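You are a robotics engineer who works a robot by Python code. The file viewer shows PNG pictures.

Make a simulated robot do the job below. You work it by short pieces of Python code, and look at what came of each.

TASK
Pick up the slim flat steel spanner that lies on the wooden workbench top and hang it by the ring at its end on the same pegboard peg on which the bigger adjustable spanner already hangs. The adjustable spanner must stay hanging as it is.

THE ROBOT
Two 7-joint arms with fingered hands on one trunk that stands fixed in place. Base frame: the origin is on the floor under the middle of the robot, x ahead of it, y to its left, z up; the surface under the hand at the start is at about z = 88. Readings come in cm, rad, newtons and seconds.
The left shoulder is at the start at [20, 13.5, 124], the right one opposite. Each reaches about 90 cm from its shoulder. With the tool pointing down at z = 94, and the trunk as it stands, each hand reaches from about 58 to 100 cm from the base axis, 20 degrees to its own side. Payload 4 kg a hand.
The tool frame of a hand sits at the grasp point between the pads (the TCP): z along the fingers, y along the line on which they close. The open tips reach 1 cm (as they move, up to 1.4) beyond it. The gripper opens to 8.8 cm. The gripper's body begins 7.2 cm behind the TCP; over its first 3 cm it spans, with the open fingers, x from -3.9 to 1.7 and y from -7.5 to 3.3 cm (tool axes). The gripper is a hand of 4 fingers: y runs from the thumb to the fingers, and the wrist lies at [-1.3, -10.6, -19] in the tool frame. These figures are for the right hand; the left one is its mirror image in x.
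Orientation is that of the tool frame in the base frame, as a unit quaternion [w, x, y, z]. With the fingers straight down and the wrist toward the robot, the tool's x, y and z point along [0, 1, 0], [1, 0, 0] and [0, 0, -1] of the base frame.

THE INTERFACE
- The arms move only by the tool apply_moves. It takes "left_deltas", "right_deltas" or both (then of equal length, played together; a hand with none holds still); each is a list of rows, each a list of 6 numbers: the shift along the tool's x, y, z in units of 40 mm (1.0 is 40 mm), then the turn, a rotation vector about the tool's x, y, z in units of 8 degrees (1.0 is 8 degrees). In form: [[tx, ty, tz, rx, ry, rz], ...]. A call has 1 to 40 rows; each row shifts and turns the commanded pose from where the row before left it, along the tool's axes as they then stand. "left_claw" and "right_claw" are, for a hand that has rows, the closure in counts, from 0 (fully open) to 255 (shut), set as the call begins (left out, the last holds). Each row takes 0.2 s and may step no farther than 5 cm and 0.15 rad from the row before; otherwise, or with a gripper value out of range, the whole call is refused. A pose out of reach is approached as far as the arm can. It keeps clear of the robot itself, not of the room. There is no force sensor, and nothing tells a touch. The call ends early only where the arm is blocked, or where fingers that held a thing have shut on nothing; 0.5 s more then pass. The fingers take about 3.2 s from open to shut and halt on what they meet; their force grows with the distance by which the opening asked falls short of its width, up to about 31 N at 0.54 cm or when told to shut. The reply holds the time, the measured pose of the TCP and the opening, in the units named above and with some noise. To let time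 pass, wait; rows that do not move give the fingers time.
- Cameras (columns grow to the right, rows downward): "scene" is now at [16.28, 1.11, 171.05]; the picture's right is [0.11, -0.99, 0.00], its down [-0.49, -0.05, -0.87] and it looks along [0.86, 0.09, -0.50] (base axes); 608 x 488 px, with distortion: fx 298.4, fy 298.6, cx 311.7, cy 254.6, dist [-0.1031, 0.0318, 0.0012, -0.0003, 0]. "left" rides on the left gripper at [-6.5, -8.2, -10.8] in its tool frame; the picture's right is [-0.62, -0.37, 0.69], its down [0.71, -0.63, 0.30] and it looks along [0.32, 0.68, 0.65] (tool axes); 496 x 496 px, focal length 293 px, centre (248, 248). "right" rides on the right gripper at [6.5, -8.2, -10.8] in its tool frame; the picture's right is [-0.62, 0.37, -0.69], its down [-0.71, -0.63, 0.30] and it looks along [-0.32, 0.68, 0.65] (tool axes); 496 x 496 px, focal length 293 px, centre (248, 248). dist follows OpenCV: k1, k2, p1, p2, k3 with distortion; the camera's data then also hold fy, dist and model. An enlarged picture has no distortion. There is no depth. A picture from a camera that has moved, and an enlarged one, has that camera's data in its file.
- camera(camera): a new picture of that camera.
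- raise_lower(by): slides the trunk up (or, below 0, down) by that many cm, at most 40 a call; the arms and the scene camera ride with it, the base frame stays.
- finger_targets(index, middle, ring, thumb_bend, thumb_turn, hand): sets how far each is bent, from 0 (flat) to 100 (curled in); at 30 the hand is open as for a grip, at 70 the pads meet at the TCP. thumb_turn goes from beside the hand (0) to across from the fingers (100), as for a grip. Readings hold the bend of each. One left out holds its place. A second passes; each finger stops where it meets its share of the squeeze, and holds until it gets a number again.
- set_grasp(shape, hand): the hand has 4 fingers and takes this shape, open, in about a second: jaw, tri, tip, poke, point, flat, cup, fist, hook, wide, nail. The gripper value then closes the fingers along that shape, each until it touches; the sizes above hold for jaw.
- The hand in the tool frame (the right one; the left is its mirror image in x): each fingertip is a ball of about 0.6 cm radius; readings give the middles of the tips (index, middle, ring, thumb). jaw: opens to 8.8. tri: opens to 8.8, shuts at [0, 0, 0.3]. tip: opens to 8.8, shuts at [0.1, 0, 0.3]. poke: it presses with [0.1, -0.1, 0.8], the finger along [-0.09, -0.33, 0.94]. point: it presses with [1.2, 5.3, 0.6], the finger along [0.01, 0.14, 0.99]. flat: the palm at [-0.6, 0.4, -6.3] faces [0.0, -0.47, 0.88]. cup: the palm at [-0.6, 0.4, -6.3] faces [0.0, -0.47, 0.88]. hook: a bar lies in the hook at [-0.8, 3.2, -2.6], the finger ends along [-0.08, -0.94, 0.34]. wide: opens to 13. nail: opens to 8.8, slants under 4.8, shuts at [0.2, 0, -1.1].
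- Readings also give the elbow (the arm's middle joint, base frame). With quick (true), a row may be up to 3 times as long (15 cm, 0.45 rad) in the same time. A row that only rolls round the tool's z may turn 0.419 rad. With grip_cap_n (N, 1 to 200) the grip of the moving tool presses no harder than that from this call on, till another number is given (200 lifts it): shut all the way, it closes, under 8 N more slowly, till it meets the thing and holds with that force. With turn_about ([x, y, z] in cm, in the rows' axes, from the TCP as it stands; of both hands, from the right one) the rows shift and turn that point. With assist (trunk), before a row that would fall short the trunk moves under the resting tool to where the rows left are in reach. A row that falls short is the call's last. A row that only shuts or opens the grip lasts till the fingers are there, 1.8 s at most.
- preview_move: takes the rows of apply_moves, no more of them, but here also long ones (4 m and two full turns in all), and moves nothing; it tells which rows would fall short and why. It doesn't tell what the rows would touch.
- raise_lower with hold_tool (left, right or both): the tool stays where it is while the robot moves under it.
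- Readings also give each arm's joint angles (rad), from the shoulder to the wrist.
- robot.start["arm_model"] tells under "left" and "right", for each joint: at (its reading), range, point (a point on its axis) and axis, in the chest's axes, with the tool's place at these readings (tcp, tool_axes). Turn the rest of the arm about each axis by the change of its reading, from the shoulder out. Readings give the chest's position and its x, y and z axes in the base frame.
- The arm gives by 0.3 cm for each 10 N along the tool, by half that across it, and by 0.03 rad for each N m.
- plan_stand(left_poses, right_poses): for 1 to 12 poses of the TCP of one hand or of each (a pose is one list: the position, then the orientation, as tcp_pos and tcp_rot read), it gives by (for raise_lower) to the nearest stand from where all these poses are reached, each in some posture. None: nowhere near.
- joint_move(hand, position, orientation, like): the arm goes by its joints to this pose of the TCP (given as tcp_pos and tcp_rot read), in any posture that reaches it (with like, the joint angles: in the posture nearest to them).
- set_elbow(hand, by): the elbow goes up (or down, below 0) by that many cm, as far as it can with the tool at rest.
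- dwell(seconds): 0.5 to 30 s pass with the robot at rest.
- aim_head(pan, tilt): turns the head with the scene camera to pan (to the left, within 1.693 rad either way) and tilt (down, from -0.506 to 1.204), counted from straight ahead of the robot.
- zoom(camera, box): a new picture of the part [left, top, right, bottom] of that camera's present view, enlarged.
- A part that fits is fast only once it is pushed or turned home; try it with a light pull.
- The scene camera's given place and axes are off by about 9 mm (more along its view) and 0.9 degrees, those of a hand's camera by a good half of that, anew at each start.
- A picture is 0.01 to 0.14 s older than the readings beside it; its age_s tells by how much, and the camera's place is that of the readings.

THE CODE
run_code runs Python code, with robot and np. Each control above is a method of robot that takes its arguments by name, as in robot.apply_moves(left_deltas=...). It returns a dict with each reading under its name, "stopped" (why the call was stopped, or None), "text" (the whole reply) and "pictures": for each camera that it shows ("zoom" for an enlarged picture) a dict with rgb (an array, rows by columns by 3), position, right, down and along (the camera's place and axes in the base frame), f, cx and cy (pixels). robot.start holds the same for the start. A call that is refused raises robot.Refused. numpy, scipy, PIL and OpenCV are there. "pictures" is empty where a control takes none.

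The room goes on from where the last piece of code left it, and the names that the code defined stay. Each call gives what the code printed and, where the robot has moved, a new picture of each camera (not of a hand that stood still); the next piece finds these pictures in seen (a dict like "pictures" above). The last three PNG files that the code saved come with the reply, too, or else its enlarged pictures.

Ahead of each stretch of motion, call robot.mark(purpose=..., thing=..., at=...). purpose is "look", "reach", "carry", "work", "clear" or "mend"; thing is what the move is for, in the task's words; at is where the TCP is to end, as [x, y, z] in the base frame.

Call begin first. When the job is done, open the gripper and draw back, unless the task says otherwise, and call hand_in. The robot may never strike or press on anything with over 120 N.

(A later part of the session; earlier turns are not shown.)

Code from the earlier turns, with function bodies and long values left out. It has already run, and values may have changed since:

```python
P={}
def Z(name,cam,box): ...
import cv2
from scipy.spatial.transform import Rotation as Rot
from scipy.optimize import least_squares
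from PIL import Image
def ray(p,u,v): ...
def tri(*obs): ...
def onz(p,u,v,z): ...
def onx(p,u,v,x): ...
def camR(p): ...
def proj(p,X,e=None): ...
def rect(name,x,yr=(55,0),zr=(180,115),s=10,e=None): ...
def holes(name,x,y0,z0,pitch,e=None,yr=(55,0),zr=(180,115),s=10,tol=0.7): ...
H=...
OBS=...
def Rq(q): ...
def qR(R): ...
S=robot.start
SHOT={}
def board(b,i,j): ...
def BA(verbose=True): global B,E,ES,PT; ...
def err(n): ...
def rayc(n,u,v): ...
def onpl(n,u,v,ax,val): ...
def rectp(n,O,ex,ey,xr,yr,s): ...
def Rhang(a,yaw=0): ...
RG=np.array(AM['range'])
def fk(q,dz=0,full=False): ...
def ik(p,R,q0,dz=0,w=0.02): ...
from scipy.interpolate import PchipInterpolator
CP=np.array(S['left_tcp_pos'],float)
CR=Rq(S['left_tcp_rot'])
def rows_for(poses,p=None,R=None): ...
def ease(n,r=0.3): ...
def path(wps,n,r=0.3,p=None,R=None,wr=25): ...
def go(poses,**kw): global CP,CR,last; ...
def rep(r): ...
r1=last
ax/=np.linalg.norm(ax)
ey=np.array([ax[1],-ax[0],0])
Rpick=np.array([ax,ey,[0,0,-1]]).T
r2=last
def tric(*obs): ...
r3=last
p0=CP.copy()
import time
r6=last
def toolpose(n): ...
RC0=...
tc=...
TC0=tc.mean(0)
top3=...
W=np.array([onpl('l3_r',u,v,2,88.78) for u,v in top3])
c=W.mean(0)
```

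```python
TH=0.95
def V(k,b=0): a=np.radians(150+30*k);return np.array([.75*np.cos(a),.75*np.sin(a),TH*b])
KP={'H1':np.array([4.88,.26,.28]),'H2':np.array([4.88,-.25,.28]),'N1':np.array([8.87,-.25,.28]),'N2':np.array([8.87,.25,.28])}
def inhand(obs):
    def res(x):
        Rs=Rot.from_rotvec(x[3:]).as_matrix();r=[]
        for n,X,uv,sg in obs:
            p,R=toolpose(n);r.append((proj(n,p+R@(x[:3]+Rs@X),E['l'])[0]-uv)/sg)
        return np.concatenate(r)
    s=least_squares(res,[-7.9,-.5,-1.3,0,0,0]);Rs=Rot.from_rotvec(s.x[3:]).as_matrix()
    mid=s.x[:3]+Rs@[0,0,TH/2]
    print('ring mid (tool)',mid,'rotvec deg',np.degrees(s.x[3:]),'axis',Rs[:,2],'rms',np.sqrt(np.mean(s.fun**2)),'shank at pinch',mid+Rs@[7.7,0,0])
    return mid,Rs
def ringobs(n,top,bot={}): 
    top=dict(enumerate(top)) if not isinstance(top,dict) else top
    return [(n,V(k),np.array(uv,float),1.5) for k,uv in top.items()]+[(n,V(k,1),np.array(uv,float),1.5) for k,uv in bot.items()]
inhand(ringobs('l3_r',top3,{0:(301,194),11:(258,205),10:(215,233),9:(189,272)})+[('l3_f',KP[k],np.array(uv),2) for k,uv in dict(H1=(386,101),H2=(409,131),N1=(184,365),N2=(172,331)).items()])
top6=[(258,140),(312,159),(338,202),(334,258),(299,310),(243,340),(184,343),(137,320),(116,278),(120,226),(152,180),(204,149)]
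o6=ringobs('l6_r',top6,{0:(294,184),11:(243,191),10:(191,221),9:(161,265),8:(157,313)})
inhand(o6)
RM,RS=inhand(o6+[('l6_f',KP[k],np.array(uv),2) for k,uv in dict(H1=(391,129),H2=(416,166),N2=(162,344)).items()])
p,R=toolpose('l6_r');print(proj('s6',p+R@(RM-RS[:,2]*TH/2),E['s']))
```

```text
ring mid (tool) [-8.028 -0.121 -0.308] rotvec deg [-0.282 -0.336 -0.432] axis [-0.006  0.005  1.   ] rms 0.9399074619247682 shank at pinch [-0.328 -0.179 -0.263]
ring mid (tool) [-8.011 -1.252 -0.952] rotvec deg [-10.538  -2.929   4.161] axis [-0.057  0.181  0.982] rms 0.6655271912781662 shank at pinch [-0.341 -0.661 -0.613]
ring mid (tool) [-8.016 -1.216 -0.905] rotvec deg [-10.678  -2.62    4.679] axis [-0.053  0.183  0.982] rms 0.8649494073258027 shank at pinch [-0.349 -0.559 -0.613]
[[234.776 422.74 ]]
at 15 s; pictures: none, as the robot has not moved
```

```python
TIP=onpl('s_peg',261,198,1,B[1]);BEND=onpl('s_peg',269,297,1,B[1]);print(TIP,BEND,PT['p2tip']-board(B,12,8),PT['p2bend']-board(B,12,8),PT['p2root']-board(B,12,8),PT['redtip']-board(B,9,0))
U=(TIP-BEND)/np.linalg.norm(TIP-BEND);print(U,np.degrees(np.arcsin(U[2])))
def ringpose(c,a,yaw=0,spin=0):
    R=Rhang(a,yaw)@Rot.from_euler('z',spin,degrees=True).as_matrix()@RS.T
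    return np.array(c)-R@RM,R
def carry(p0,R0,pf,Rf,n):
    z0,z1=R0[:,2],Rf[:,2];a=np.cross(z0,z1);sw=a/np.linalg.norm(a)*np.arccos(z0@z1)
    M=R0.T@Rot.from_rotvec(-sw).as_matrix()@Rf;psi=np.arctan2(M[1,0],M[0,0])
    if psi>0: psi-=2*np.pi
    ps=np.array([p0,[74.5,26.5,117],[74.5,25.5,139],[79,18.5,156],pf]);s=np.r_[0,np.cumsum(np.linalg.norm(np.diff(ps,axis=0),axis=1))];s/=s[-1]
    f=PchipInterpolator(s,ps);fy=PchipInterpolator(s,[0,.2,.55,.87,1]);ft=PchipInterpolator(s,[0,.05,.38,.82,1])
    return [(f(t),Rot.from_rotvec(sw*ft(t)).as_matrix()@R0@Rot.from_rotvec([0,0,psi*fy(t)]).as_matrix()) for t in ease(n,.25)]
pf,Rf=ringpose(TIP+[-3.5,0,3.0],47)
pl=carry(CP+[0,0,7],CR,pf,Rf,36)
thread=[ringpose(TIP+1.2*U,47),ringpose(TIP-.8*U,47),ringpose(BEND,35),ringpose(BEND+[.8,0,-.1],20),ringpose(BEND+[1.3,0,-.2],10),ringpose(BEND+[1.8,0,-.4],3)]
q=np.array(last['left_joint angles'])
for p,R in pl[2::3]+thread:
    q,e_=ik(p,R,q,7);pts=fk(q,7,True)[2];print(p,'ring',p+R@RM,q,round(e_,2),pts[3],pts[5])
rw=np.array(rows_for(pl,CP+[0,0,7]));print(np.linalg.norm(rw[:,:3],axis=1).max()*4,np.radians(np.linalg.norm(rw[:,3:],axis=1).max()*8))
```

```text
[ 94.551  13.044 161.773] [ 95.528  13.044 159.993] [-8.288  0.032  0.15 ] [-7.3    0.038 -1.658] [-0.516  0.009 -1.984] [-8.129  0.074  0.102]
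[-0.482  0.     0.876] 61.216047132240135
[76.006 22.207 99.053] ring [67.906 21.87  99.954] [ 0.308  1.213 -0.053  1.233  0.853  1.003 -2.296] 0.0 [ 53.447  24.332 140.137] [ 75.21   32.848 118.029]
[ 75.403  23.974 103.828] ring [ 67.402  22.636 104.697] [ 0.337  1.081 -0.065  1.356  0.9    0.975 -2.252] 0.0 [ 51.682  24.835 144.661] [ 73.211  34.459 122.781]
[ 74.756  25.797 110.414] ring [ 67.181  22.873 111.203] [ 0.359  0.904 -0.089  1.5    0.976  0.925 -2.155] 0.0 [ 48.643  24.595 150.344] [ 70.256  35.71  129.268]
[ 74.5    26.5   117.381] ring [ 67.852  21.826 118.094] [ 0.343  0.722 -0.126  1.624  1.055  0.848 -1.992] 0.0 [ 44.98   22.913 155.574] [ 67.375  35.203 136.022]
[ 74.5    26.369 124.548] ring [ 69.523  19.938 125.19 ] [ 0.291  0.533 -0.168  1.74   1.14   0.709 -1.772] 0.0 [ 40.487  20.283 160.142] [ 64.223  33.015 142.554]
[ 74.5    26.03  131.785] ring [ 71.992  18.317 132.659] [ 0.193  0.352 -0.226  1.827  1.173  0.509 -1.447] 0.0 [ 35.469  17.379 163.545] [ 61.16   29.685 148.598]
[ 74.5    25.52  138.773] ring [ 74.714  17.529 140.401] [-0.081  0.222 -0.449  1.837  0.917  0.334 -0.811] 0.0 [ 31.38   14.218 165.384] [ 59.296  25.789 154.354]
[ 75.239  23.901 146.053] ring [ 77.917  16.739 148.896] [-0.839  0.309 -1.268  1.731  0.644  0.418 -0.05 ] 0.0 [ 30.739   6.959 164.963] [ 59.371  20.982 160.671]
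[ 77.211  20.837 152.877] ring [ 81.693  15.566 157.199] [-0.968  0.553 -1.577  1.491  0.634  0.712  0.52 ] 0.0 [ 33.864   0.057 161.644] [ 61.61   15.409 167.06 ]
[ 79.961  17.548 156.806] ring [ 85.296  14.652 162.255] [-0.841  0.705 -1.626  1.183  0.654  1.029  0.998] 0.0 [ 38.318  -1.316 158.531] [ 65.213  10.825 171.342]
[ 83.907  14.617 158.411] ring [ 89.399  13.544 164.347] [-0.605  0.802 -1.562  0.778  0.721  1.312  1.369] 0.0 [ 43.52    1.82  155.997] [ 69.863   7.649 173.517]
[ 85.581  13.451 158.734] ring [ 91.051  13.044 164.773] [-0.447  0.841 -1.511  0.51   0.773  1.454  1.546] 0.0 [ 46.046   5.175 154.825] [ 71.779   6.529 174.083]
[ 88.503  13.451 156.786] ring [ 93.973  13.044 162.824] [-0.248  0.892 -1.244  0.218  0.639  1.506  1.686] 0.28 [ 48.882   9.841 152.653] [ 74.432   6.566 171.924]
[ 89.466  13.451 155.033] ring [ 94.936  13.044 161.072] [-0.241  0.916 -1.183  0.218  0.587  1.48   1.704] 0.07 [ 49.498   9.827 151.808] [ 75.595   6.539 170.329]
[ 91.434  13.451 152.949] ring [ 95.528  13.044 159.993] [-0.159  1.02  -1.894  0.055  1.316  1.394  1.86 ] 2.77 [ 50.367  12.233 150.832] [ 77.398   6.035 167.133]
[ 94.196  13.451 152.029] ring [ 96.328  13.044 159.893] [-0.154  1.102 -2.546  0.055  1.882  1.173  2.048] 5.12 [ 50.827  10.877 149.971] [ 79.679   5.3   163.058]
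[ 96.094  13.451 151.679] ring [ 96.828  13.044 159.793] [-0.158  1.16  -2.546  0.055  1.769  1.     2.223] 6.05 [ 51.857  10.592 148.149] [ 81.39    4.791 159.505]
[ 97.589  13.451 151.45 ] ring [ 97.328  13.044 159.593] [-0.158  1.21  -2.546  0.055  1.646  0.872  2.39 ] 6.19 [ 52.667  10.451 146.533] [ 82.723   4.556 156.367]
2.6724461923236387 0.13074732957780688
at 15 s; pictures: none, as the robot has not moved
```

```python
RG[3,0]=0.25
for a0,yw,sp in((45,-6,0),(45,-5,-12),(45,-5,12),(42,-5,0)):
    pf,Rf=ringpose(TIP+[-3.5,0,3.0],a0,yw,sp)
    pl=carry(CP+[0,0,7.3],CR,pf,Rf,36)
    th=[ringpose(TIP+1.2*U,a0,yw,sp),ringpose(TIP-.8*U,a0,yw,sp),ringpose(BEND,33,yw,sp*.7),ringpose(BEND+[.8,0,-.1],20,yw,sp*.4),ringpose(BEND+[1.3,0,-.2],10,yw,sp*.2),ringpose(BEND+[1.8,0,-.4],3,yw)]
    q=np.array(last['left_joint angles']);print(a0,yw,sp)
    for p,R in pl: q,e_=ik(p,R,q,7.3)
    pp,RR=pf,Rf
    for w in th:
        for p,R in path([w],4,p=pp,R=RR): q,e_=ik(p,R,q,7.3)
        pp,RR=w;pts=fk(q,7.3,True)[2];print('  ',p,q,round(e_,2),pts[3],pts[5])
```

```text
45 -6 0
   [ 88.789  13.998 156.599] [-0.406  0.795 -1.162  0.582  0.537  1.25   1.514] 0.0 [ 46.025   6.087 155.448] [ 73.814   8.612 171.456]
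   [ 89.752  13.998 154.846] [-0.417  0.814 -1.159  0.621  0.54   1.205  1.515] 0.0 [ 46.368   5.594 154.915] [ 74.777   8.612 169.703]
   [ 91.746  13.851 152.811] [-0.597  0.782 -1.2    0.985  0.565  0.781  1.519] 0.0 [ 43.818   1.573 155.897] [ 74.01    8.755 164.364]
   [ 94.25   13.671 152.029] [-0.644  0.803 -1.181  1.137  0.645  0.438  1.543] 0.0 [ 43.676   0.108 155.27 ] [ 74.366   8.802 159.439]
   [ 96.141  13.525 151.679] [-0.635  0.833 -1.128  1.19   0.712  0.193  1.559] 0.0 [ 44.414  -0.249 154.313] [ 75.268   8.76  155.63 ]
   [ 97.63   13.421 151.45 ] [-0.607  0.869 -1.077  1.188  0.752  0.034  1.583] 0.0 [ 45.494  -0.132 153.191] [ 76.428   8.69  152.903]
45 -5 -12
   [ 88.69   12.211 156.664] [-0.229  0.831 -0.73   0.27   0.216  1.477  1.864] 0.42 [ 48.396   9.449 153.516] [ 74.433   6.758 172.216]
   [ 89.653  12.211 154.911] [-0.161  0.834 -0.255  0.27  -0.217  1.455  1.936] 0.21 [ 48.975   9.788 152.821] [ 75.594   6.732 170.624]
   [ 91.643  12.597 152.834] [-0.27   0.609 -0.329  0.898 -0.323  0.871  2.111] 0.0 [ 43.055   8.402 158.817] [ 74.558   7.272 165.232]
   [ 94.179  12.957 152.024] [-0.37   0.609 -0.489  1.101 -0.45   0.482  2.339] 0.0 [ 42.45    6.728 158.952] [ 74.585   7.777 159.977]
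   [ 96.101  13.174 151.669] [-0.504  0.704 -0.762  1.174 -0.509  0.219  2.589] 0.0 [ 43.541   3.511 157.003] [ 75.368   8.06  155.906]
   [ 97.623  13.426 151.45 ] [-0.594  0.851 -1.028  1.181 -0.45   0.049  2.753] 0.0 [ 45.371   0.27  153.577] [ 76.509   8.323 152.903]
45 -5 12
   [ 89.104  15.564 156.784] [-0.433  0.723 -1.041  0.728  0.383  1.057  1.337] 0.0 [ 44.354   5.838 157.051] [ 73.212  10.081 170.618]
   [ 90.067  15.564 155.031] [-0.436  0.744 -1.036  0.755  0.389  1.016  1.341] 0.0 [ 44.831   5.523 156.496] [ 74.175  10.081 168.865]
   [ 91.915  14.955 152.933] [-0.578  0.73  -1.093  1.037  0.416  0.658  1.455] 0.0 [ 43.073   2.452 156.99 ] [ 73.722   9.619 163.636]
   [ 94.32   14.308 152.088] [-0.627  0.776 -1.116  1.155  0.495  0.368  1.575] 0.0 [ 43.42    0.73  155.853] [ 74.326   9.103 158.952]
   [ 96.166  13.851 151.702] [-0.632  0.832 -1.116  1.193  0.57   0.168  1.66 ] 0.0 [ 44.436  -0.194 154.322] [ 75.329   8.717 155.368]
   [ 97.623  13.426 151.45 ] [-0.622  0.891 -1.119  1.181  0.637  0.054  1.734] 0.0 [ 45.63   -0.696 152.667] [ 76.508   8.326 152.903]
42 -5 0
   [ 89.104  13.878 156.332] [-0.488  0.794 -1.247  0.703  0.579  1.152  1.514] 0.0 [ 45.172   4.184 155.685] [ 73.471   8.298 170.419]
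   [ 90.067  13.878 154.579] [-0.492  0.817 -1.241  0.73   0.586  1.113  1.515] 0.0 [ 45.633   3.815 155.055] [ 74.434   8.298 168.666]
   [ 91.732  13.784 152.811] [-0.612  0.811 -1.264  0.977  0.618  0.806  1.518] 0.0 [ 44.134   0.962 155.278] [ 74.088   8.38  164.364]
   [ 94.24   13.635 152.029] [-0.662  0.836 -1.245  1.13   0.703  0.465  1.537] 0.0 [ 43.968  -0.641 154.54 ] [ 74.444   8.419 159.439]
   [ 96.132  13.513 151.679] [-0.656  0.867 -1.192  1.184  0.774  0.221  1.551] 0.0 [ 44.662  -1.049 153.545] [ 75.346   8.384 155.63 ]
   [ 97.623  13.426 151.45 ] [-0.629  0.901 -1.141  1.181  0.817  0.063  1.572] 0.0 [ 45.701  -0.927 152.427] [ 76.508   8.326 152.903]
at 15 s; pictures: none, as the robot has not moved
```

```python
A0,YW=45,-6
pf,Rf=ringpose(TIP+[-3.5,0,3.0],A0,YW)
robot.mark(purpose='carry',thing='slim flat steel spanner',at=[float(v) for v in pf])
r=robot.raise_lower(by=7.3);last=r;CP=CP+[0,0,7.3];rep(r);print(r['trunk travel left (down, up)'])
th=[ringpose(TIP+1.2*U,A0,YW),ringpose(TIP-.8*U,A0,YW),ringpose(BEND,33,YW),ringpose(BEND+[.8,0,-.1],20,YW),ringpose(BEND+[1.3,0,-.2],10,YW),ringpose(BEND+[1.8,0,-.4],3,YW)]
pl=carry(CP,CR,pf,Rf,34)
pv=robot.preview_move(left_deltas=rows_for(pl+th));print(pv['text'],[k for k in pv])
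Z('l7_r','left',[345,135,445,235]);Z('l7_f','left',[200,235,320,355]);
```

```text
stopped None t 16.6 pos [76.12, 21.5, 97.75] cmd [76.237 21.512 97.615] rot err [-0.004 -0.002 -0.005]
gap 0.71 [75.0, 99.0, 100.0, 50.0, 100.0] [[-0.26, 0.48, -1.16], [0.64, -0.16, -4.84], [2.1, -0.45, -5.29], [-0.19, -1.43, -1.1]] q [0.288, 1.253, -0.066, 1.201, 0.862, 1.019, -2.33] elbow [53.98, 23.82, 138.76] chest [20.15, -0.05, 131.3]
[-76.8, 0.2]
every row is in reach
left fingertips at the last pose, as now bent (base frame): [[96.6, 14.2, 151.9], [92.7, 14.5, 151.3], [92.0, 14.3, 150.0], [96.0, 12.2, 152.0]] ['stopped', 'text', 'every row is in reach', 'left fingertips at the last pose, as now bent (base frame)', 'pictures']
at 17 s; pictures: scene, right, left, 058_zoom.png, 059_zoom.png
```

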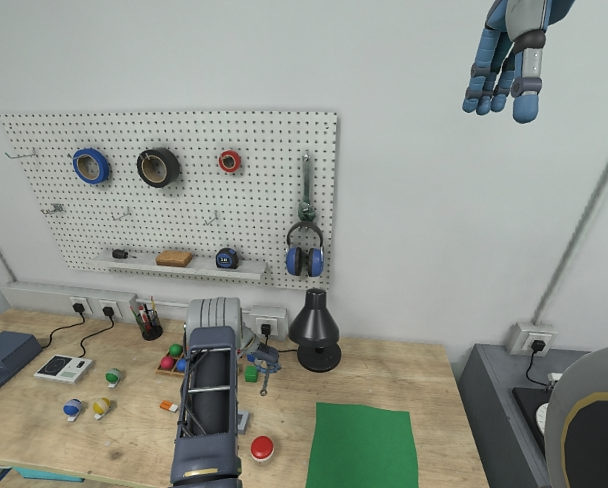

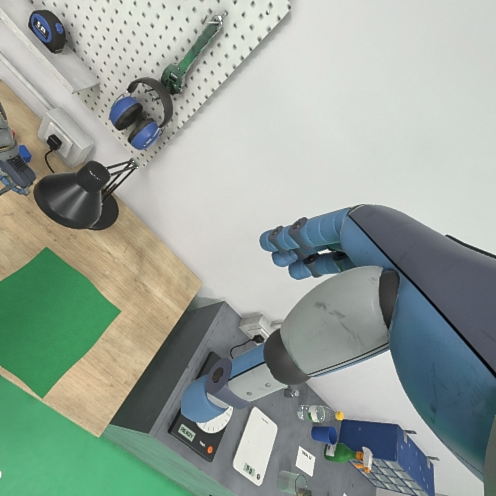

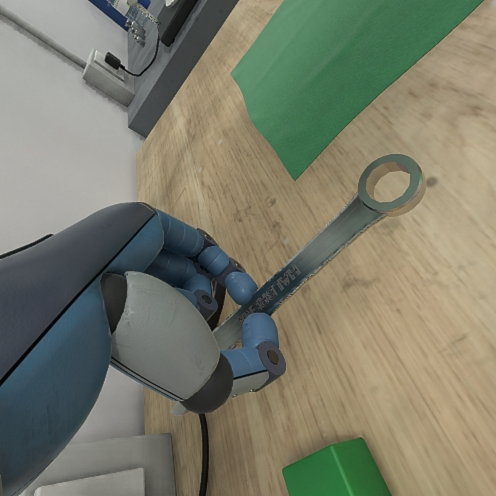

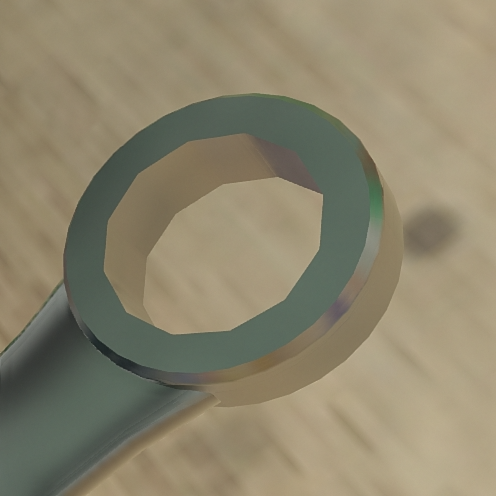

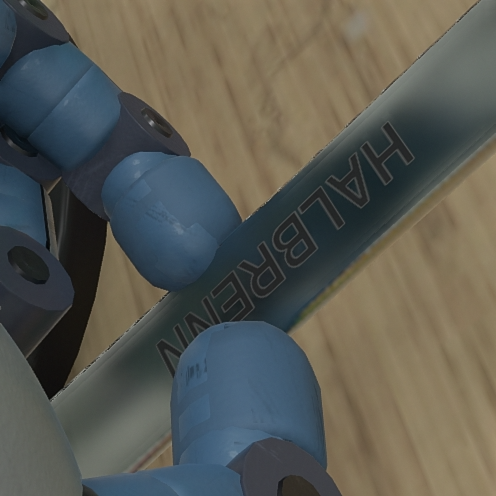

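```python
Z('s7_brd','scene',[200,105,350,225]);Z('r7_brd','right',[100,0,280,180])
Z('s7_adj','scene',[262,145,352,240])
Z('s7_peg','scene',[291,145,321,169]);Z('r7_peg','right',[197,5,229,37])
for n,c in(('s7_peg','s'),('r7_peg','r')): print(proj(n,[TIP,BEND],E[c]))
```

```text
[[262.531 225.463]
 [270.149 310.864]]
[[152.751 133.723]
 [102.068 252.239]]
at 17 s; pictures: 063_zoom.png, 064_zoom.png, 065_zoom.png
```

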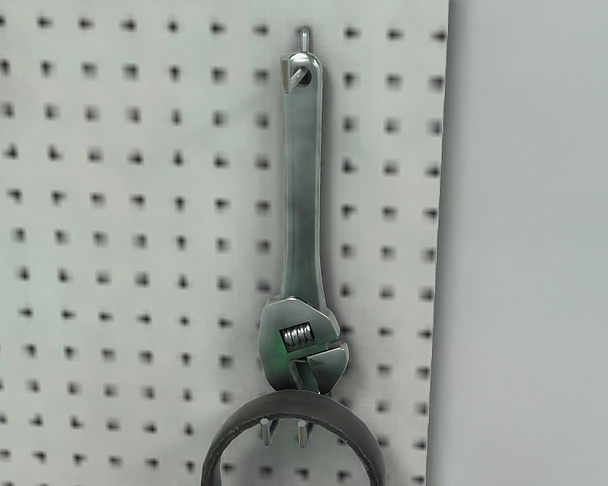

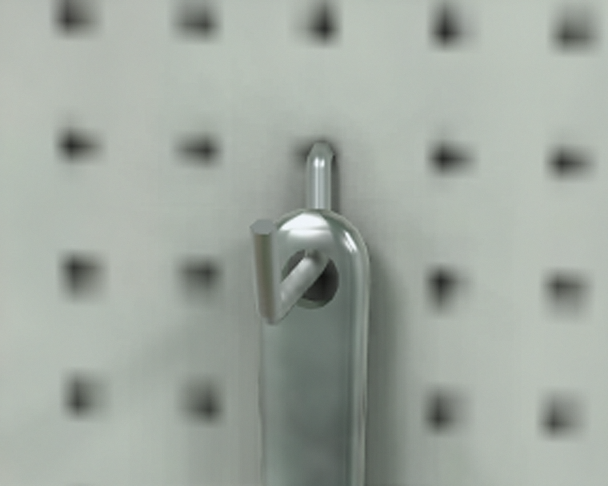

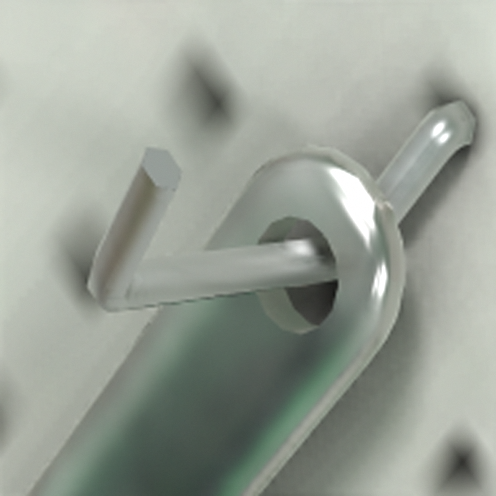

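```python
OBS['tip']=[('s_peg',261,198),('s7_peg',263,227),('r7_peg',160,168)]
OBS['bend']=[('s_peg',269,297),('s7_peg',270,313),('r7_peg',109,288)]
for n in('s7_brd','s7_adj','s7_peg'): SHOT[n]='S7'
for n in('r7_brd','r7_peg'): SHOT[n]='R7'
for n in('s7_brd','r7_brd'): H[n]=holes(n,B[0],B[1],B[2],B[4],E[n[0]]);print(len(H[n]))
BA(False);print(E,B,ES['S7'],ES['R7'],PT['tip'],PT['bend'])
assert np.linalg.norm(PT['tip']-TIP)<0.7
r=go(pl)
```

```text
158
65
{'s': array([-0.007, -0.004, -0.015, -0.508,  0.686, -1.007]), 'l': array([-0.003, -0.01 , -0.008,  0.087, -0.179,  0.049]), 'r': array([ 0.001, -0.007,  0.001, -0.245,  0.031, -0.634])} [102.602  13.054 161.604   0.001   2.539  87.875] [ 0.     0.    -0.    -0.001 -0.003  0.001] [ 0.004 -0.001 -0.001 -0.013 -0.021 -0.015] [ 94.394  13.022 161.787] [ 95.343  13.009 160.005]
stopped None t 23.7 pos [85.71, 13.9, 158.66] cmd [ 85.866  13.998 158.547] rot err [-0.     0.005 -0.004]
gap 0.7 [75.0, 100.0, 100.0, 50.0, 100.0] [[-0.33, 0.51, -1.01], [0.64, -0.16, -4.84], [2.11, -0.4, -5.44], [-0.19, -1.43, -1.1]] q [-0.494, 0.668, -1.084, 0.73, 0.372, 1.208, 1.511] elbow [42.48, 5.14, 158.62] chest [20.13, -0.08, 131.31]
at 24 s; pictures: scene, left
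```

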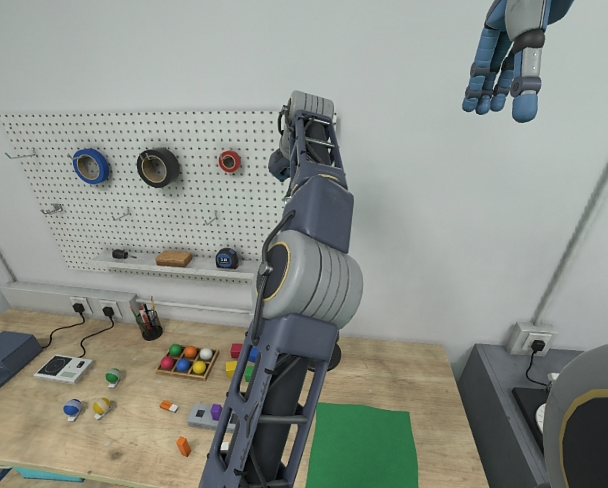

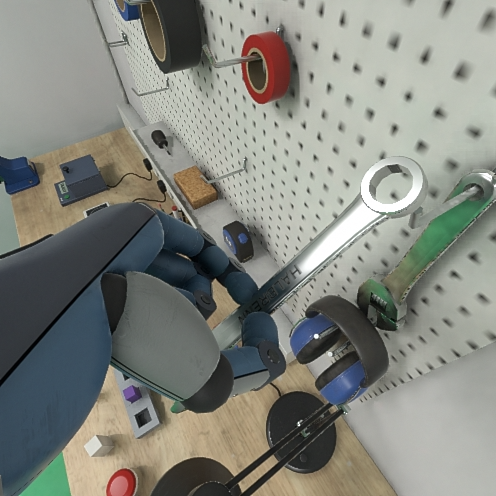

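```python
P['left8']=seen['left'];r8=last
Z('l8_f','left',[200,235,320,355])
Z('l8_r','left',[345,140,445,240]);Z('l8_p','left',[396,150,496,250]);Z('r8','right',[150,0,240,90])
TIP,BEND=PT['tip'].copy(),PT['bend'].copy()
for n in('l8_r','l8_p'): print(proj(n,[TIP,BEND,board(B,0,0)],E['l']))
print(proj('r8',[TIP,BEND],E['r']))
```

```text
[[358.685 323.96 ]
 [345.502 401.605]
 [834.77   48.633]]
[[105.685 274.36 ]
 [ 92.502 352.005]
 [581.77   -0.967]]
[[309.083  78.724]
 [290.916 121.323]]
at 24 s; pictures: 069_zoom.png, 070_zoom.png, 071_zoom.png
```

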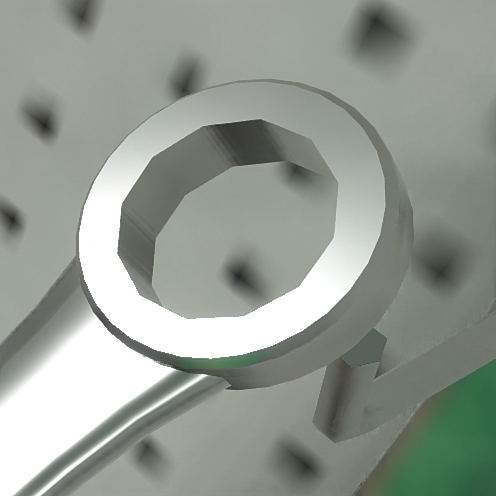

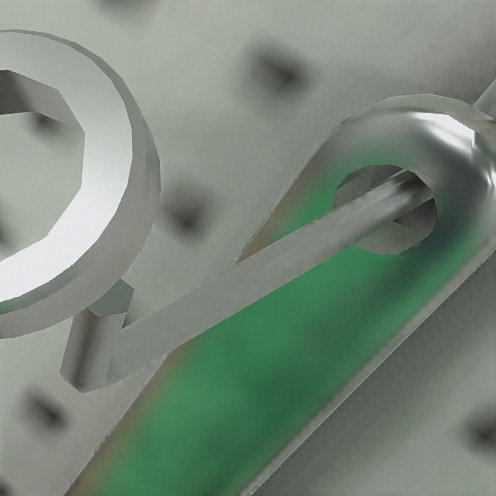

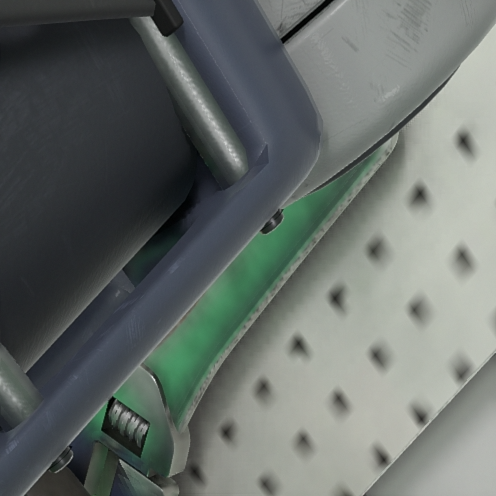

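```python
def locate(n,e0=None,extra=()):
    e=E['l'].copy() if e0 is None else e0.copy()
    for it in range(2):
        h=holes(n,B[0],B[1],B[2],B[4],e,yr=(60,0),zr=(175,125),s=12,tol=.8)
        Xb=board(B,h[:,0],h[:,1]);d=np.linalg.norm(Xb-P[n]['position'],axis=1)
        sg=np.hypot(.1*P[n]['f']/d,.3)[:,None]
        f=lambda e:np.concatenate([((proj(n,Xb,e)-h[:,2:])/sg).ravel()]+[(proj(m,X,e)[0]-uv)/s_ for m,X,uv,s_ in extra])
        s=least_squares(f,e,loss='soft_l1',x_scale='jac');e=s.x
    print(n,len(h),'holes; e-E',e-E['l'],'sd',np.sqrt(np.diag(np.linalg.inv(s.jac.T@s.jac))),'rms',np.sqrt(np.mean(s.fun**2)))
    return e,h
def raye(n,u,v,e):
    o,d=ray(n,u,v);R=camR(P[n]);return o+R@e[3:],R@Rot.from_rotvec(e[:3]).as_matrix()@R.T@d
def truetool(n,e):
    # tool pose in the board's frame, given the located camera
    p,R=toolpose(n);Rc=camR(P[n]);o=np.array(P[n]['position'])
    o1,R1=o+Rc@E['l'][3:],Rc@Rot.from_rotvec(E['l'][:3]).as_matrix();o2,R2=o+Rc@e[3:],Rc@Rot.from_rotvec(e[:3]).as_matrix()
    D=R2@R1.T;return o2+D@(p-o1),D@R
e8,h8=locate('left8')
print(proj('l8_r',[TIP,BEND],e8),proj('left8',[PT['redtip'],PT['p2tip'],PT['worm']],e8))
for nm,uv in(('tip',(364,347)),('bend',(341,421))):
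    o,d=raye('l8_r',*uv,e8);print(nm,[o+d*(y-o[1])/d[1] for y in(12.95,13.05,13.15)],d)
top8=[(260,120),(311,138),(338,181),(334,236),(299,287),(245,316),(187,319),(140,297),(118,254),(122,203),(153,157),(204,127)]
o8=ringobs('l8_r',top8,{0:(286,162),11:(235,167),10:(186,194),9:(156,238),8:(153,285)})
RM8,RS8=inhand(o8)
pt,Rt=truetool('left8',e8);print(pt,toolpose('left8')[0],last['left_tcp_pos'],CP,Rot.from_matrix(Rt@CR.T).as_rotvec(),'ring',pt+Rt@RM8)
im=cv2.resize(P['left8']['rgb'],None,fx=2,fy=2,interpolation=cv2.INTER_CUBIC)
for uv in proj('left8',board(B,h8[:,0],h8[:,1]),e8): cv2.circle(im,tuple(int(round(2*c+.5)) for c in uv),2,(255,0,0),-1)
Image.fromarray(im).save('o.png');Image.fromarray(P['l8_f']['rgb']).save('f.png')
Image.fromarray(cv2.resize(P['l8_r']['rgb'][310:460,290:440],None,fx=5,fy=5,interpolation=cv2.INTER_CUBIC)).save('t.png')
```

```text
left8 162 holes; e-E [ 0.     0.002 -0.    -0.099 -0.185 -0.049] sd [0.001 0.001 0.001 0.039 0.04  0.027] rms 0.2379704316499929
[[361.021 344.269]
 [347.132 419.464]] [[206.054  46.717]
 [200.914 176.064]
 [378.795 300.835]]
tip [array([ 94.293,  12.95 , 161.874]), array([ 94.595,  13.05 , 161.6  ]), array([ 94.898,  13.15 , 161.327])] [ 0.721  0.238 -0.651]
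bend [array([ 95.009,  12.95 , 160.259]), array([ 95.33 ,  13.05 , 159.944]), array([ 95.651,  13.15 , 159.63 ])] [ 0.697  0.217 -0.683]
ring mid (tool) [-8.035 -1.081 -0.72 ] rotvec deg [-13.558  -1.981   3.785] axis [-0.042  0.233  0.972] rms 0.5693238358487868 shank at pinch [-0.357 -0.547 -0.516]
[ 85.715  13.976 158.813] [ 85.698  13.84  158.664] [85.71, 13.9, 158.66] [ 85.866  13.998 158.547] [-0.001  0.002 -0.004] ring [ 91.063  13.092 164.886]
at 24 s; pictures: o.png, f.png, t.png
```

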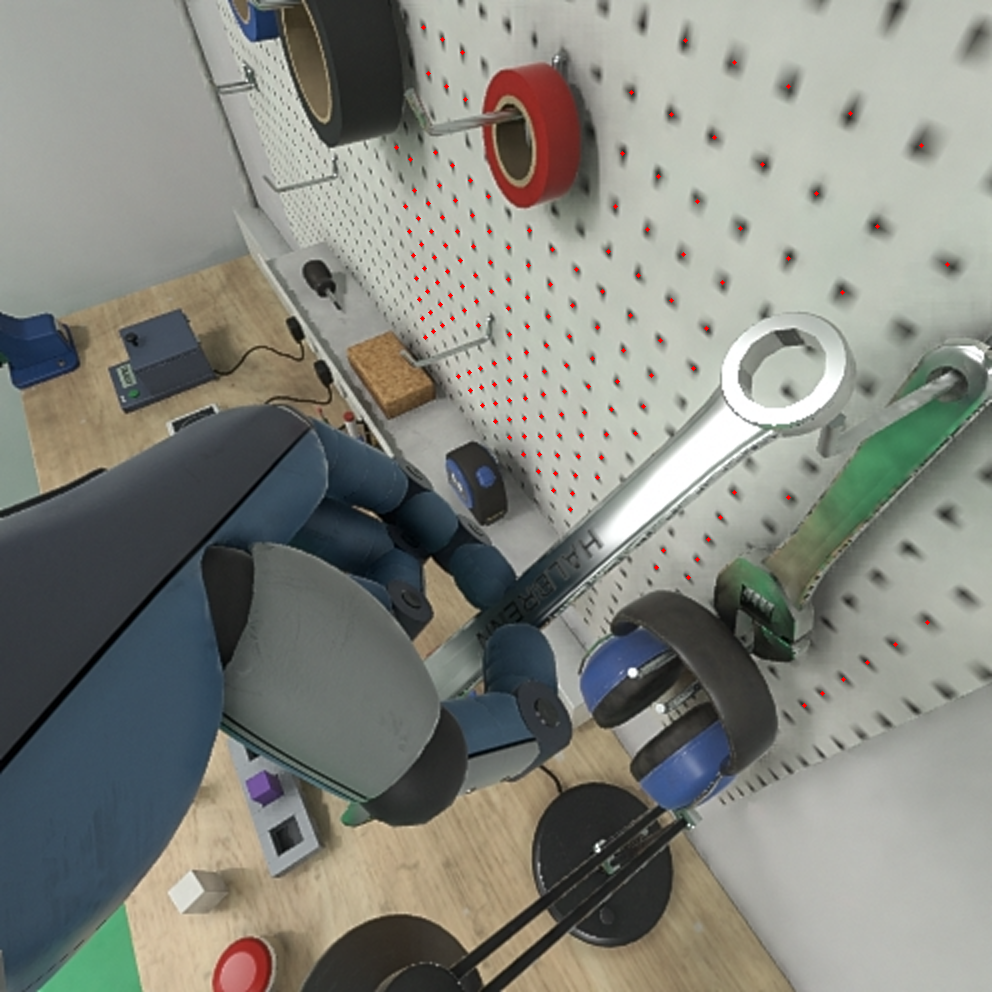

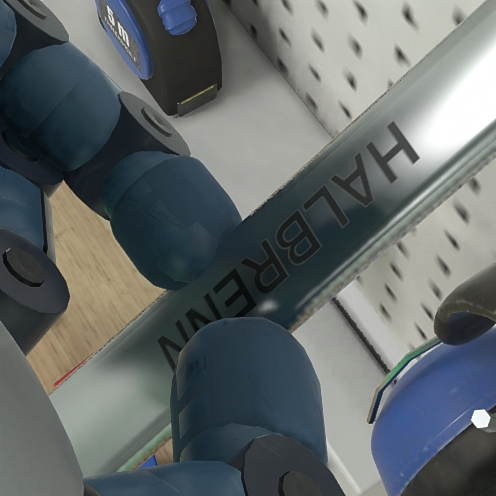

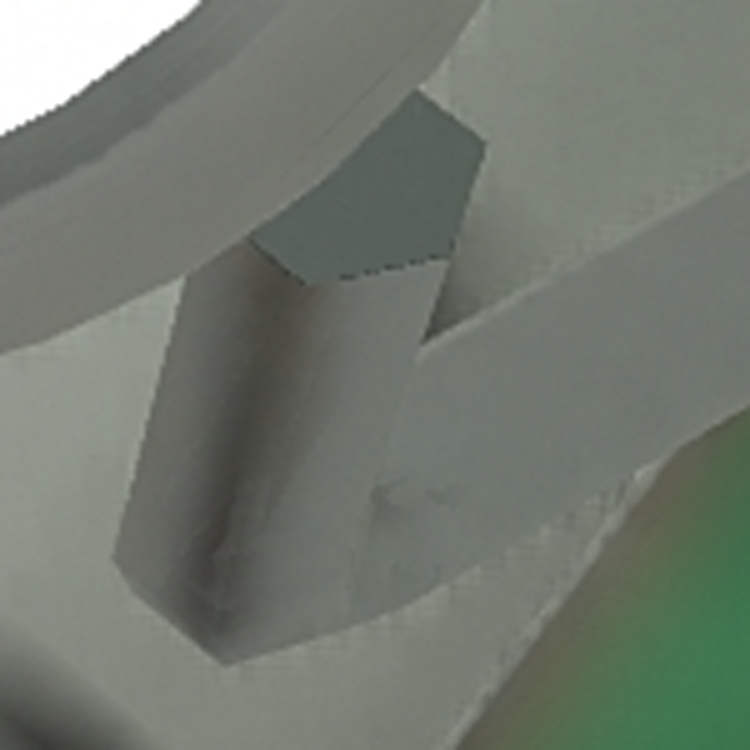

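```python
RM,RS=inhand(o8+[('l8_f',KP[k],np.array(uv),2) for k,uv in dict(H1=(392,123),H2=(418,160),N2=(160,337)).items()])
TIP=np.array([94.40,13.02,161.76]);BEND=np.array([95.33,13.02,159.98]);U=(TIP-BEND)/np.linalg.norm(TIP-BEND)
OFFP=pt-CP;OFFR=Rt@CR.T
def cmdpose(c,a,yaw=0,spin=0):
    p,R=ringpose(c,a,yaw,spin);return p-OFFP,OFFR.T@R
A0,YW=47,-4
w=cmdpose(TIP+1.3*U,A0,YW)
w0=cmdpose(TIP+2.4*U+[-.25,0,0],A0,YW)
pl=path([w0,w],7,r=.45)
pv=robot.preview_move(left_deltas=rows_for(pl+[cmdpose(TIP-.9*U,A0,YW)]));print(pv['text'])
if 'every row is in reach' in pv['text']:
    r=go(pl)
    Z('l9_f','left',[200,235,320,355]);Z('l9_r','left',[340,140,450,250])
```

```text
ring mid (tool) [-8.037 -1.054 -0.685] rotvec deg [-13.655  -1.462   4.404] axis [-0.034  0.235  0.971] rms 0.8629403944480872 shank at pinch [-0.363 -0.445 -0.56 ]
every row is in reach
left fingertips at the last pose, as now bent (base frame): [[89.0, 14.4, 155.6], [85.7, 14.8, 157.9], [84.3, 14.7, 157.4], [88.5, 12.5, 156.1]]
stopped None t 25.8 pos [88.43, 13.47, 156.88] cmd [ 88.487  13.697 156.652] rot err [-0.    -0.002 -0.002]
gap 0.66 [75.0, 100.0, 100.0, 50.0, 100.0] [[-0.33, 0.51, -1.01], [0.73, -0.19, -4.89], [2.11, -0.4, -5.44], [-0.19, -1.43, -1.1]] q [-0.374, 0.759, -1.025, 0.565, 0.435, 1.269, 1.555] elbow [45.6, 6.71, 155.89] chest [20.13, -0.08, 131.31]
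at 26 s; pictures: scene, left, 074_zoom.png, 075_zoom.png
```

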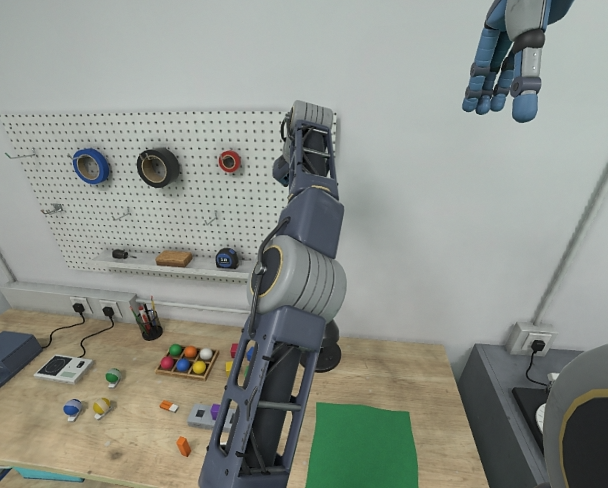

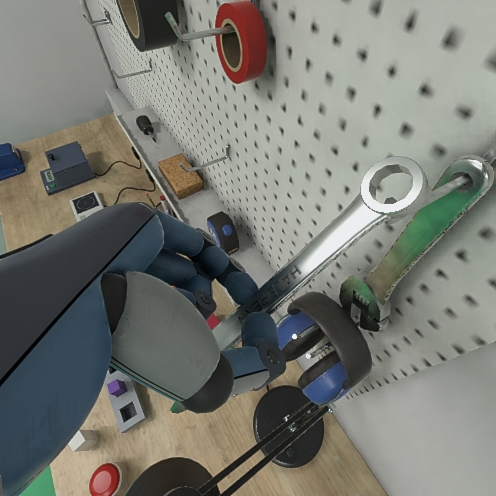

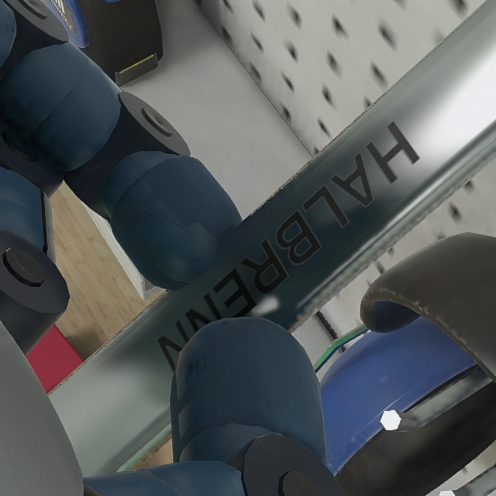

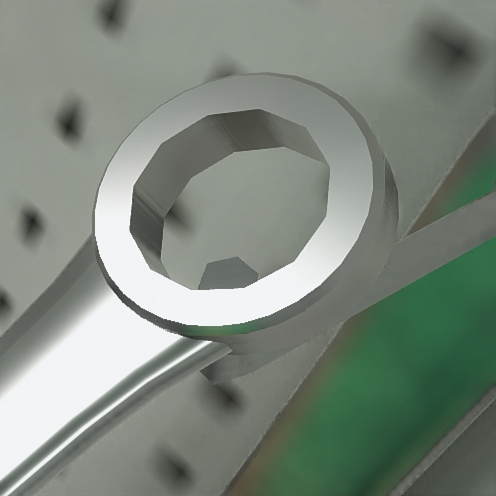

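```python
P['left9']=seen['left'];r9=last
e9,h9=locate('left9')
print('tip predicted',proj('l9_r',[TIP,BEND],e9))
pt,Rt=truetool('left9',e9);c=pt+Rt@RM
print('tool',pt,'off',pt-CP,Rot.from_matrix(Rt@CR.T).as_rotvec(),'ring',c,'want',TIP+1.3*U)
Vn=np.array([U[2],0,-U[0]])
print('ring rel tip: along',(c-TIP)@U,'across',(c-TIP)@Vn,'side',(c-TIP)[1])
def overlay(n,e,k=2,name='o.png'):
    pt,Rt=truetool(n,e);im=cv2.resize(P[n]['rgb'],None,fx=k,fy=k,interpolation=cv2.INTER_CUBIC)
    px=lambda uv:tuple(int(round(k*c+(k-1)/2)) for c in uv)
    for b,col in((0,(255,0,0)),(1,(255,160,0))):
        for uv in proj(n,[pt+Rt@(RM+RS@(V(j,b)-[0,0,TH/2])) for j in range(12)],e): cv2.circle(im,px(uv),2,col,-1)
    for uv in proj(n,[TIP+.26*(np.cos(a)*Vn+np.sin(a)*np.array([0,1,0])) for a in np.radians(np.arange(0,360,30))]+[TIP,BEND]+[BEND+t*np.array([1,0,-.05]) for t in range(1,6)],e): cv2.circle(im,px(uv),2,(0,0,255),-1)
    Image.fromarray(im).save(name)
overlay('l9_r',e9)
```

```text
left9 163 holes; e-E [-0.002  0.003 -0.001 -0.113 -0.258  0.012] sd [0.001 0.001 0.001 0.036 0.037 0.027] rms 0.24472074256745527
tip predicted [[230.929 282.178]
 [226.313 360.957]]
tool [ 88.429  13.682 156.875] off [-0.059 -0.015  0.223] [-0.001 -0.003 -0.004] ring [ 93.862  13.022 162.893] want [ 93.798  13.02  162.912]
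ring rel tip: along 1.2528704163709503 across 0.04806258798088503 side 0.001852161340943681
at 26 s; pictures: o.png
```

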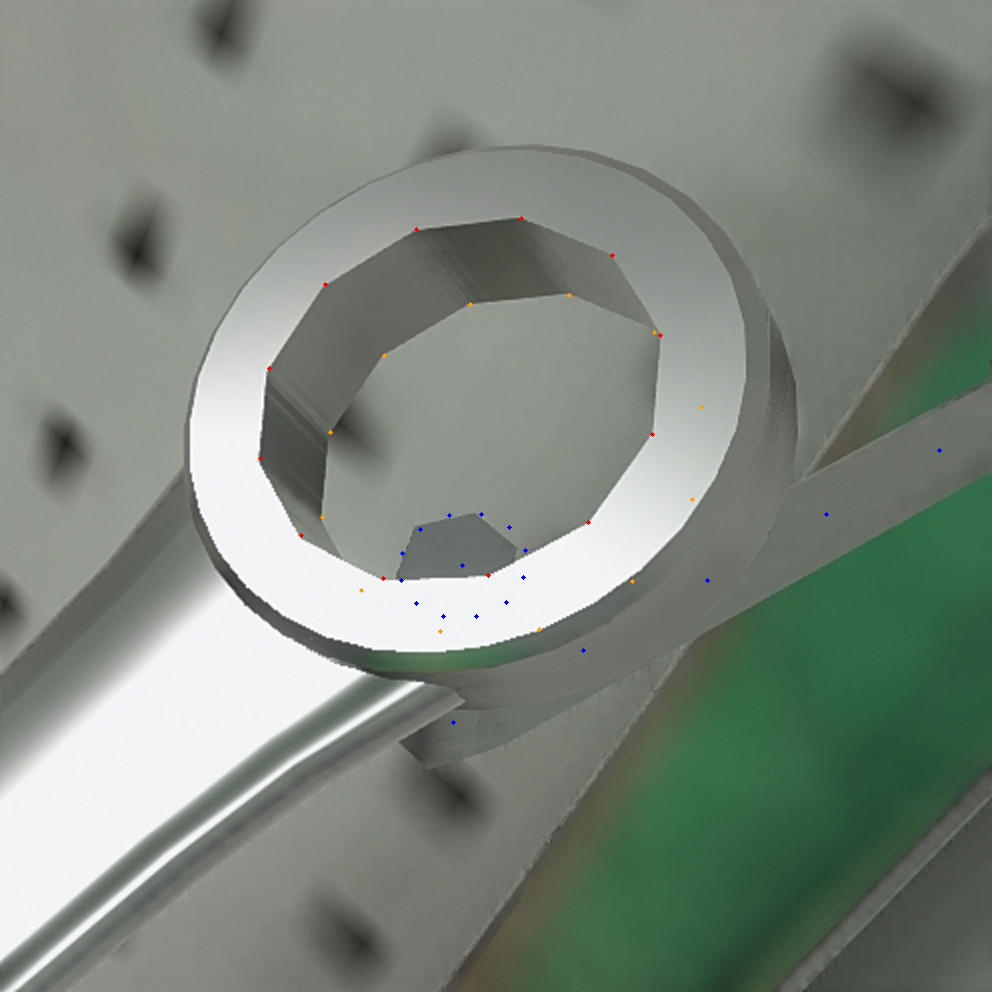

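```python
OFFP=pt-CP;OFFR=Rt@CR.T
ROOT=np.array([102.1,13.02,159.62]);Hd=(ROOT-BEND)/np.linalg.norm(ROOT-BEND)
wire=np.array([BEND+t*(TIP-BEND) for t in np.linspace(0,1,60)]+[BEND+t*Hd for t in np.linspace(0,6,180)])
def clear(c,a):
    L=(wire-c)@Rhang(a,YW);rr=np.hypot(L[:,0],L[:,1])
    dr=np.maximum(np.maximum(.72-rr,rr-1.05),0);dz=np.maximum(np.abs(L[:,2])-TH/2,0)
    return np.hypot(dr,dz).min()-.26
plan=[]
for s,a in((-2.6,47),(-2,47),(-1.4,47),(-.9,46),(-.45,41),(0,34),(.45,26),(.9,19),(1.4,12),(1.9,6),(2.3,2)):
    b=BEND+(-s*U if s<0 else s*Hd);nx=-Rhang(a)[:,0]
    ts=np.linspace(-.4,.4,81);cl=[clear(b+t*nx,a) for t in ts];t=ts[np.argmax(cl)] if s>-1.9 else 0
    plan.append((b+t*nx,a));print(s,a,round(t,2),b+t*nx,round(clear(b+t*nx,a),3))
print(robot.preview_move(left_deltas=rows_for([cmdpose(c,a,YW) for c,a in plan]))['text'])
```

```text
-2.6 47 0 [ 94.126  13.02  162.284] 0.306
-2 47 0 [ 94.404  13.02  161.753] 0.306
-1.4 47 0.0 [ 94.682  13.02  161.221] 0.306
-0.9 46 0.0 [ 94.913  13.02  160.778] 0.295
-0.45 41 0.03 [ 95.141  13.02  160.401] 0.263
0 34 0.19 [ 95.436  13.02  160.138] 0.27
0.45 26 0.04 [ 95.797  13.02  159.992] 0.243
0.9 19 0.0 [ 96.229  13.02  159.932] 0.296
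1.4 12 0.0 [ 96.728  13.02  159.906] 0.369
1.9 6 0.0 [ 97.227  13.02  159.879] 0.416
2.3 2 0.0 [ 97.627  13.02  159.858] 0.424
every row is in reach
left fingertips at the last pose, as now bent (base frame): [[97.1, 14.0, 151.9], [93.1, 14.4, 151.2], [92.5, 14.3, 149.8], [96.4, 12.1, 152.0]]
at 26 s; pictures: scene
```

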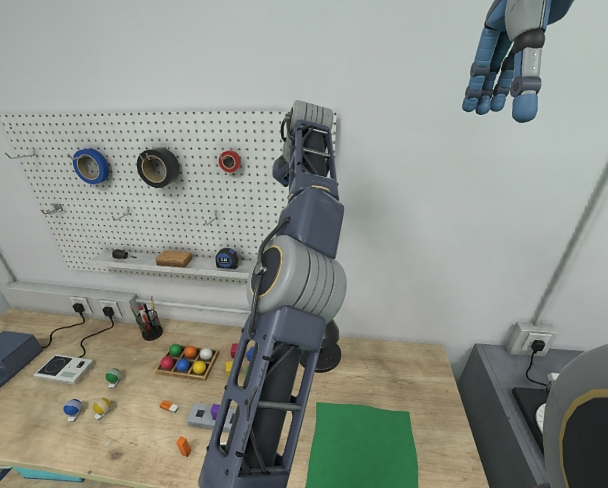

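```python
robot.mark(purpose='carry',thing='slim flat steel spanner',at=[float(v) for v in ringpose(plan[-1][0],plan[-1][1],YW)[0]])
pl=[cmdpose(BEND+s*U,a,YW) for s,a in((3.05,47),(2.6,47),(2.1,47),(1.6,47),(1.2,46.6),(1.0,46.2))]
r=go(pl)
Z('l10_r','left',[340,130,450,240])
P['left10']=robot.camera(camera='left')['pictures']['left']
e10,_=locate('left10');pt,Rt=truetool('left10',e10);c=pt+Rt@RM
print('off',pt-CP,Rot.from_matrix(Rt@CR.T).as_rotvec(),'ring rel bend: along',(c-BEND)@U,'across',(c-BEND)@Vn,'side',(c-TIP)[1])
overlay('l10_r',e10)
```

```text
stopped None t 27.5 pos [89.39, 13.54, 154.7] cmd [ 89.548  13.684 154.574] rot err [ 0.003  0.003 -0.002]
gap 0.53 [75.0, 100.0, 100.0, 50.0, 100.0] [[-0.33, 0.51, -1.01], [0.73, -0.19, -4.89], [2.12, -0.43, -5.51], [-0.09, -1.46, -1.08]] q [-0.403, 0.768, -1.023, 0.642, 0.429, 1.196, 1.553] elbow [45.9, 6.01, 155.67] chest [20.13, -0.08, 131.31]
left10 163 holes; e-E [-0.001  0.001 -0.    -0.278 -0.227 -0.073] sd [0.001 0.001 0.001 0.035 0.036 0.028] rms 0.22489390977376858
off [-0.104 -0.003  0.239] [ 0.001  0.003 -0.006] ring rel bend: along 0.9901162936610584 across -0.017320918159352945 side -0.006323690287386441
at 27 s; pictures: scene, left, o.png
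```

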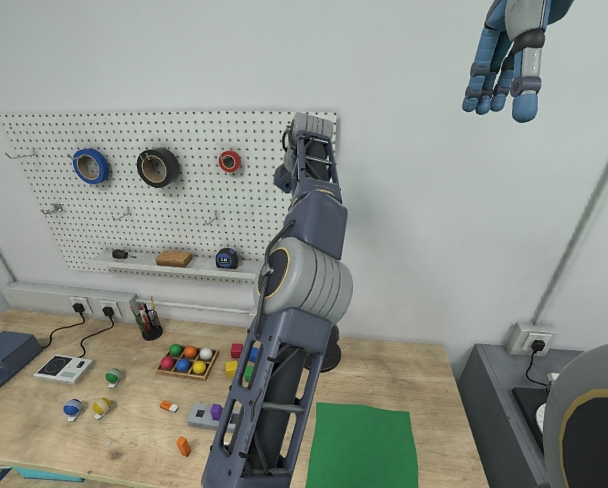

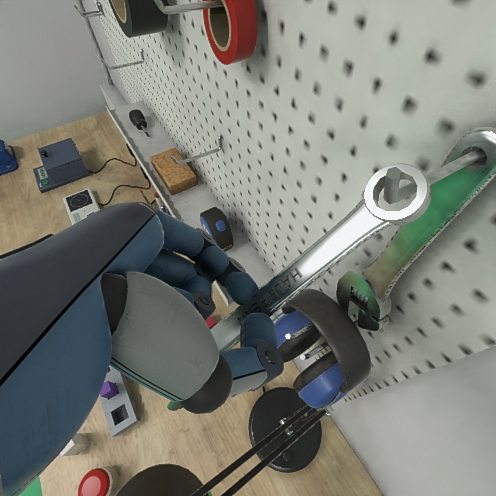

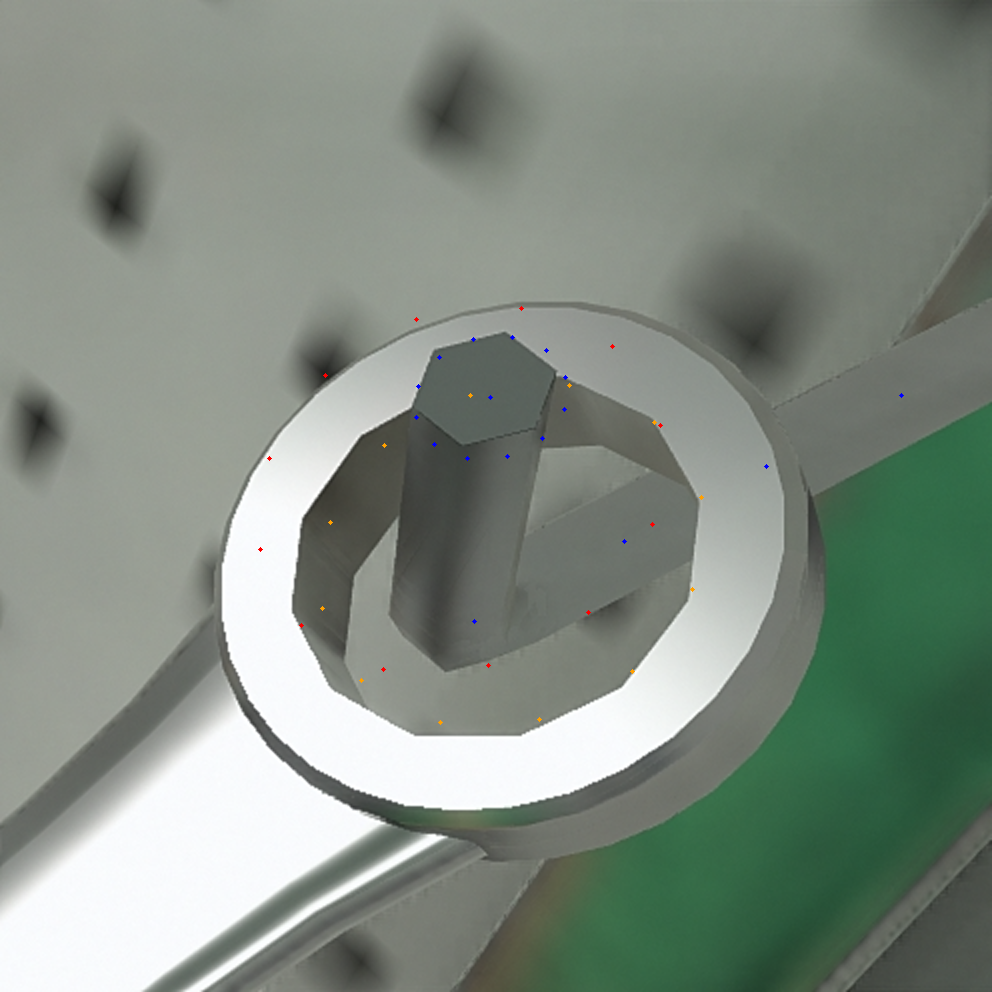

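```python
Z('l10_f','left',[200,235,320,355])
h2=lambda d:{k:(np.array(v)-.5)/2 for k,v in d.items()}
o10=ringobs('l10_r',h2({1:(654,419),2:(699,499),3:(689,599),4:(622,687),5:(520,735),6:(415,734),7:(331,687),8:(293,608),9:(302,519),10:(361,436)}),h2({0:(603,446),9:(354,576),8:(346,661)}))
m,Rs=inhand(o10);c=pt+Rt@m
print('ring rel bend: along',(c-BEND)@U,'across',(c-BEND)@Vn,'side',(c-TIP)[1],'axis',Rt@Rs[:,2],'shank',Rt@Rs[:,0])
Image.fromarray(np.hstack([P['l9_f']['rgb'],P['l10_f']['rgb']])).save('f.png')
```

```text
ring mid (tool) [-7.928 -1.283 -0.535] rotvec deg [-15.239  -0.723   5.585] axis [-0.025  0.262  0.965] rms 0.3709695907869989 shank at pinch [-0.265 -0.53  -0.538]
ring rel bend: along 0.8887932518413232 across -0.09977245142024166 side -0.27051748481976823 axis [ 0.68  -0.021 -0.733] shank [-0.73   0.075 -0.679]
at 27 s; pictures: f.png
```

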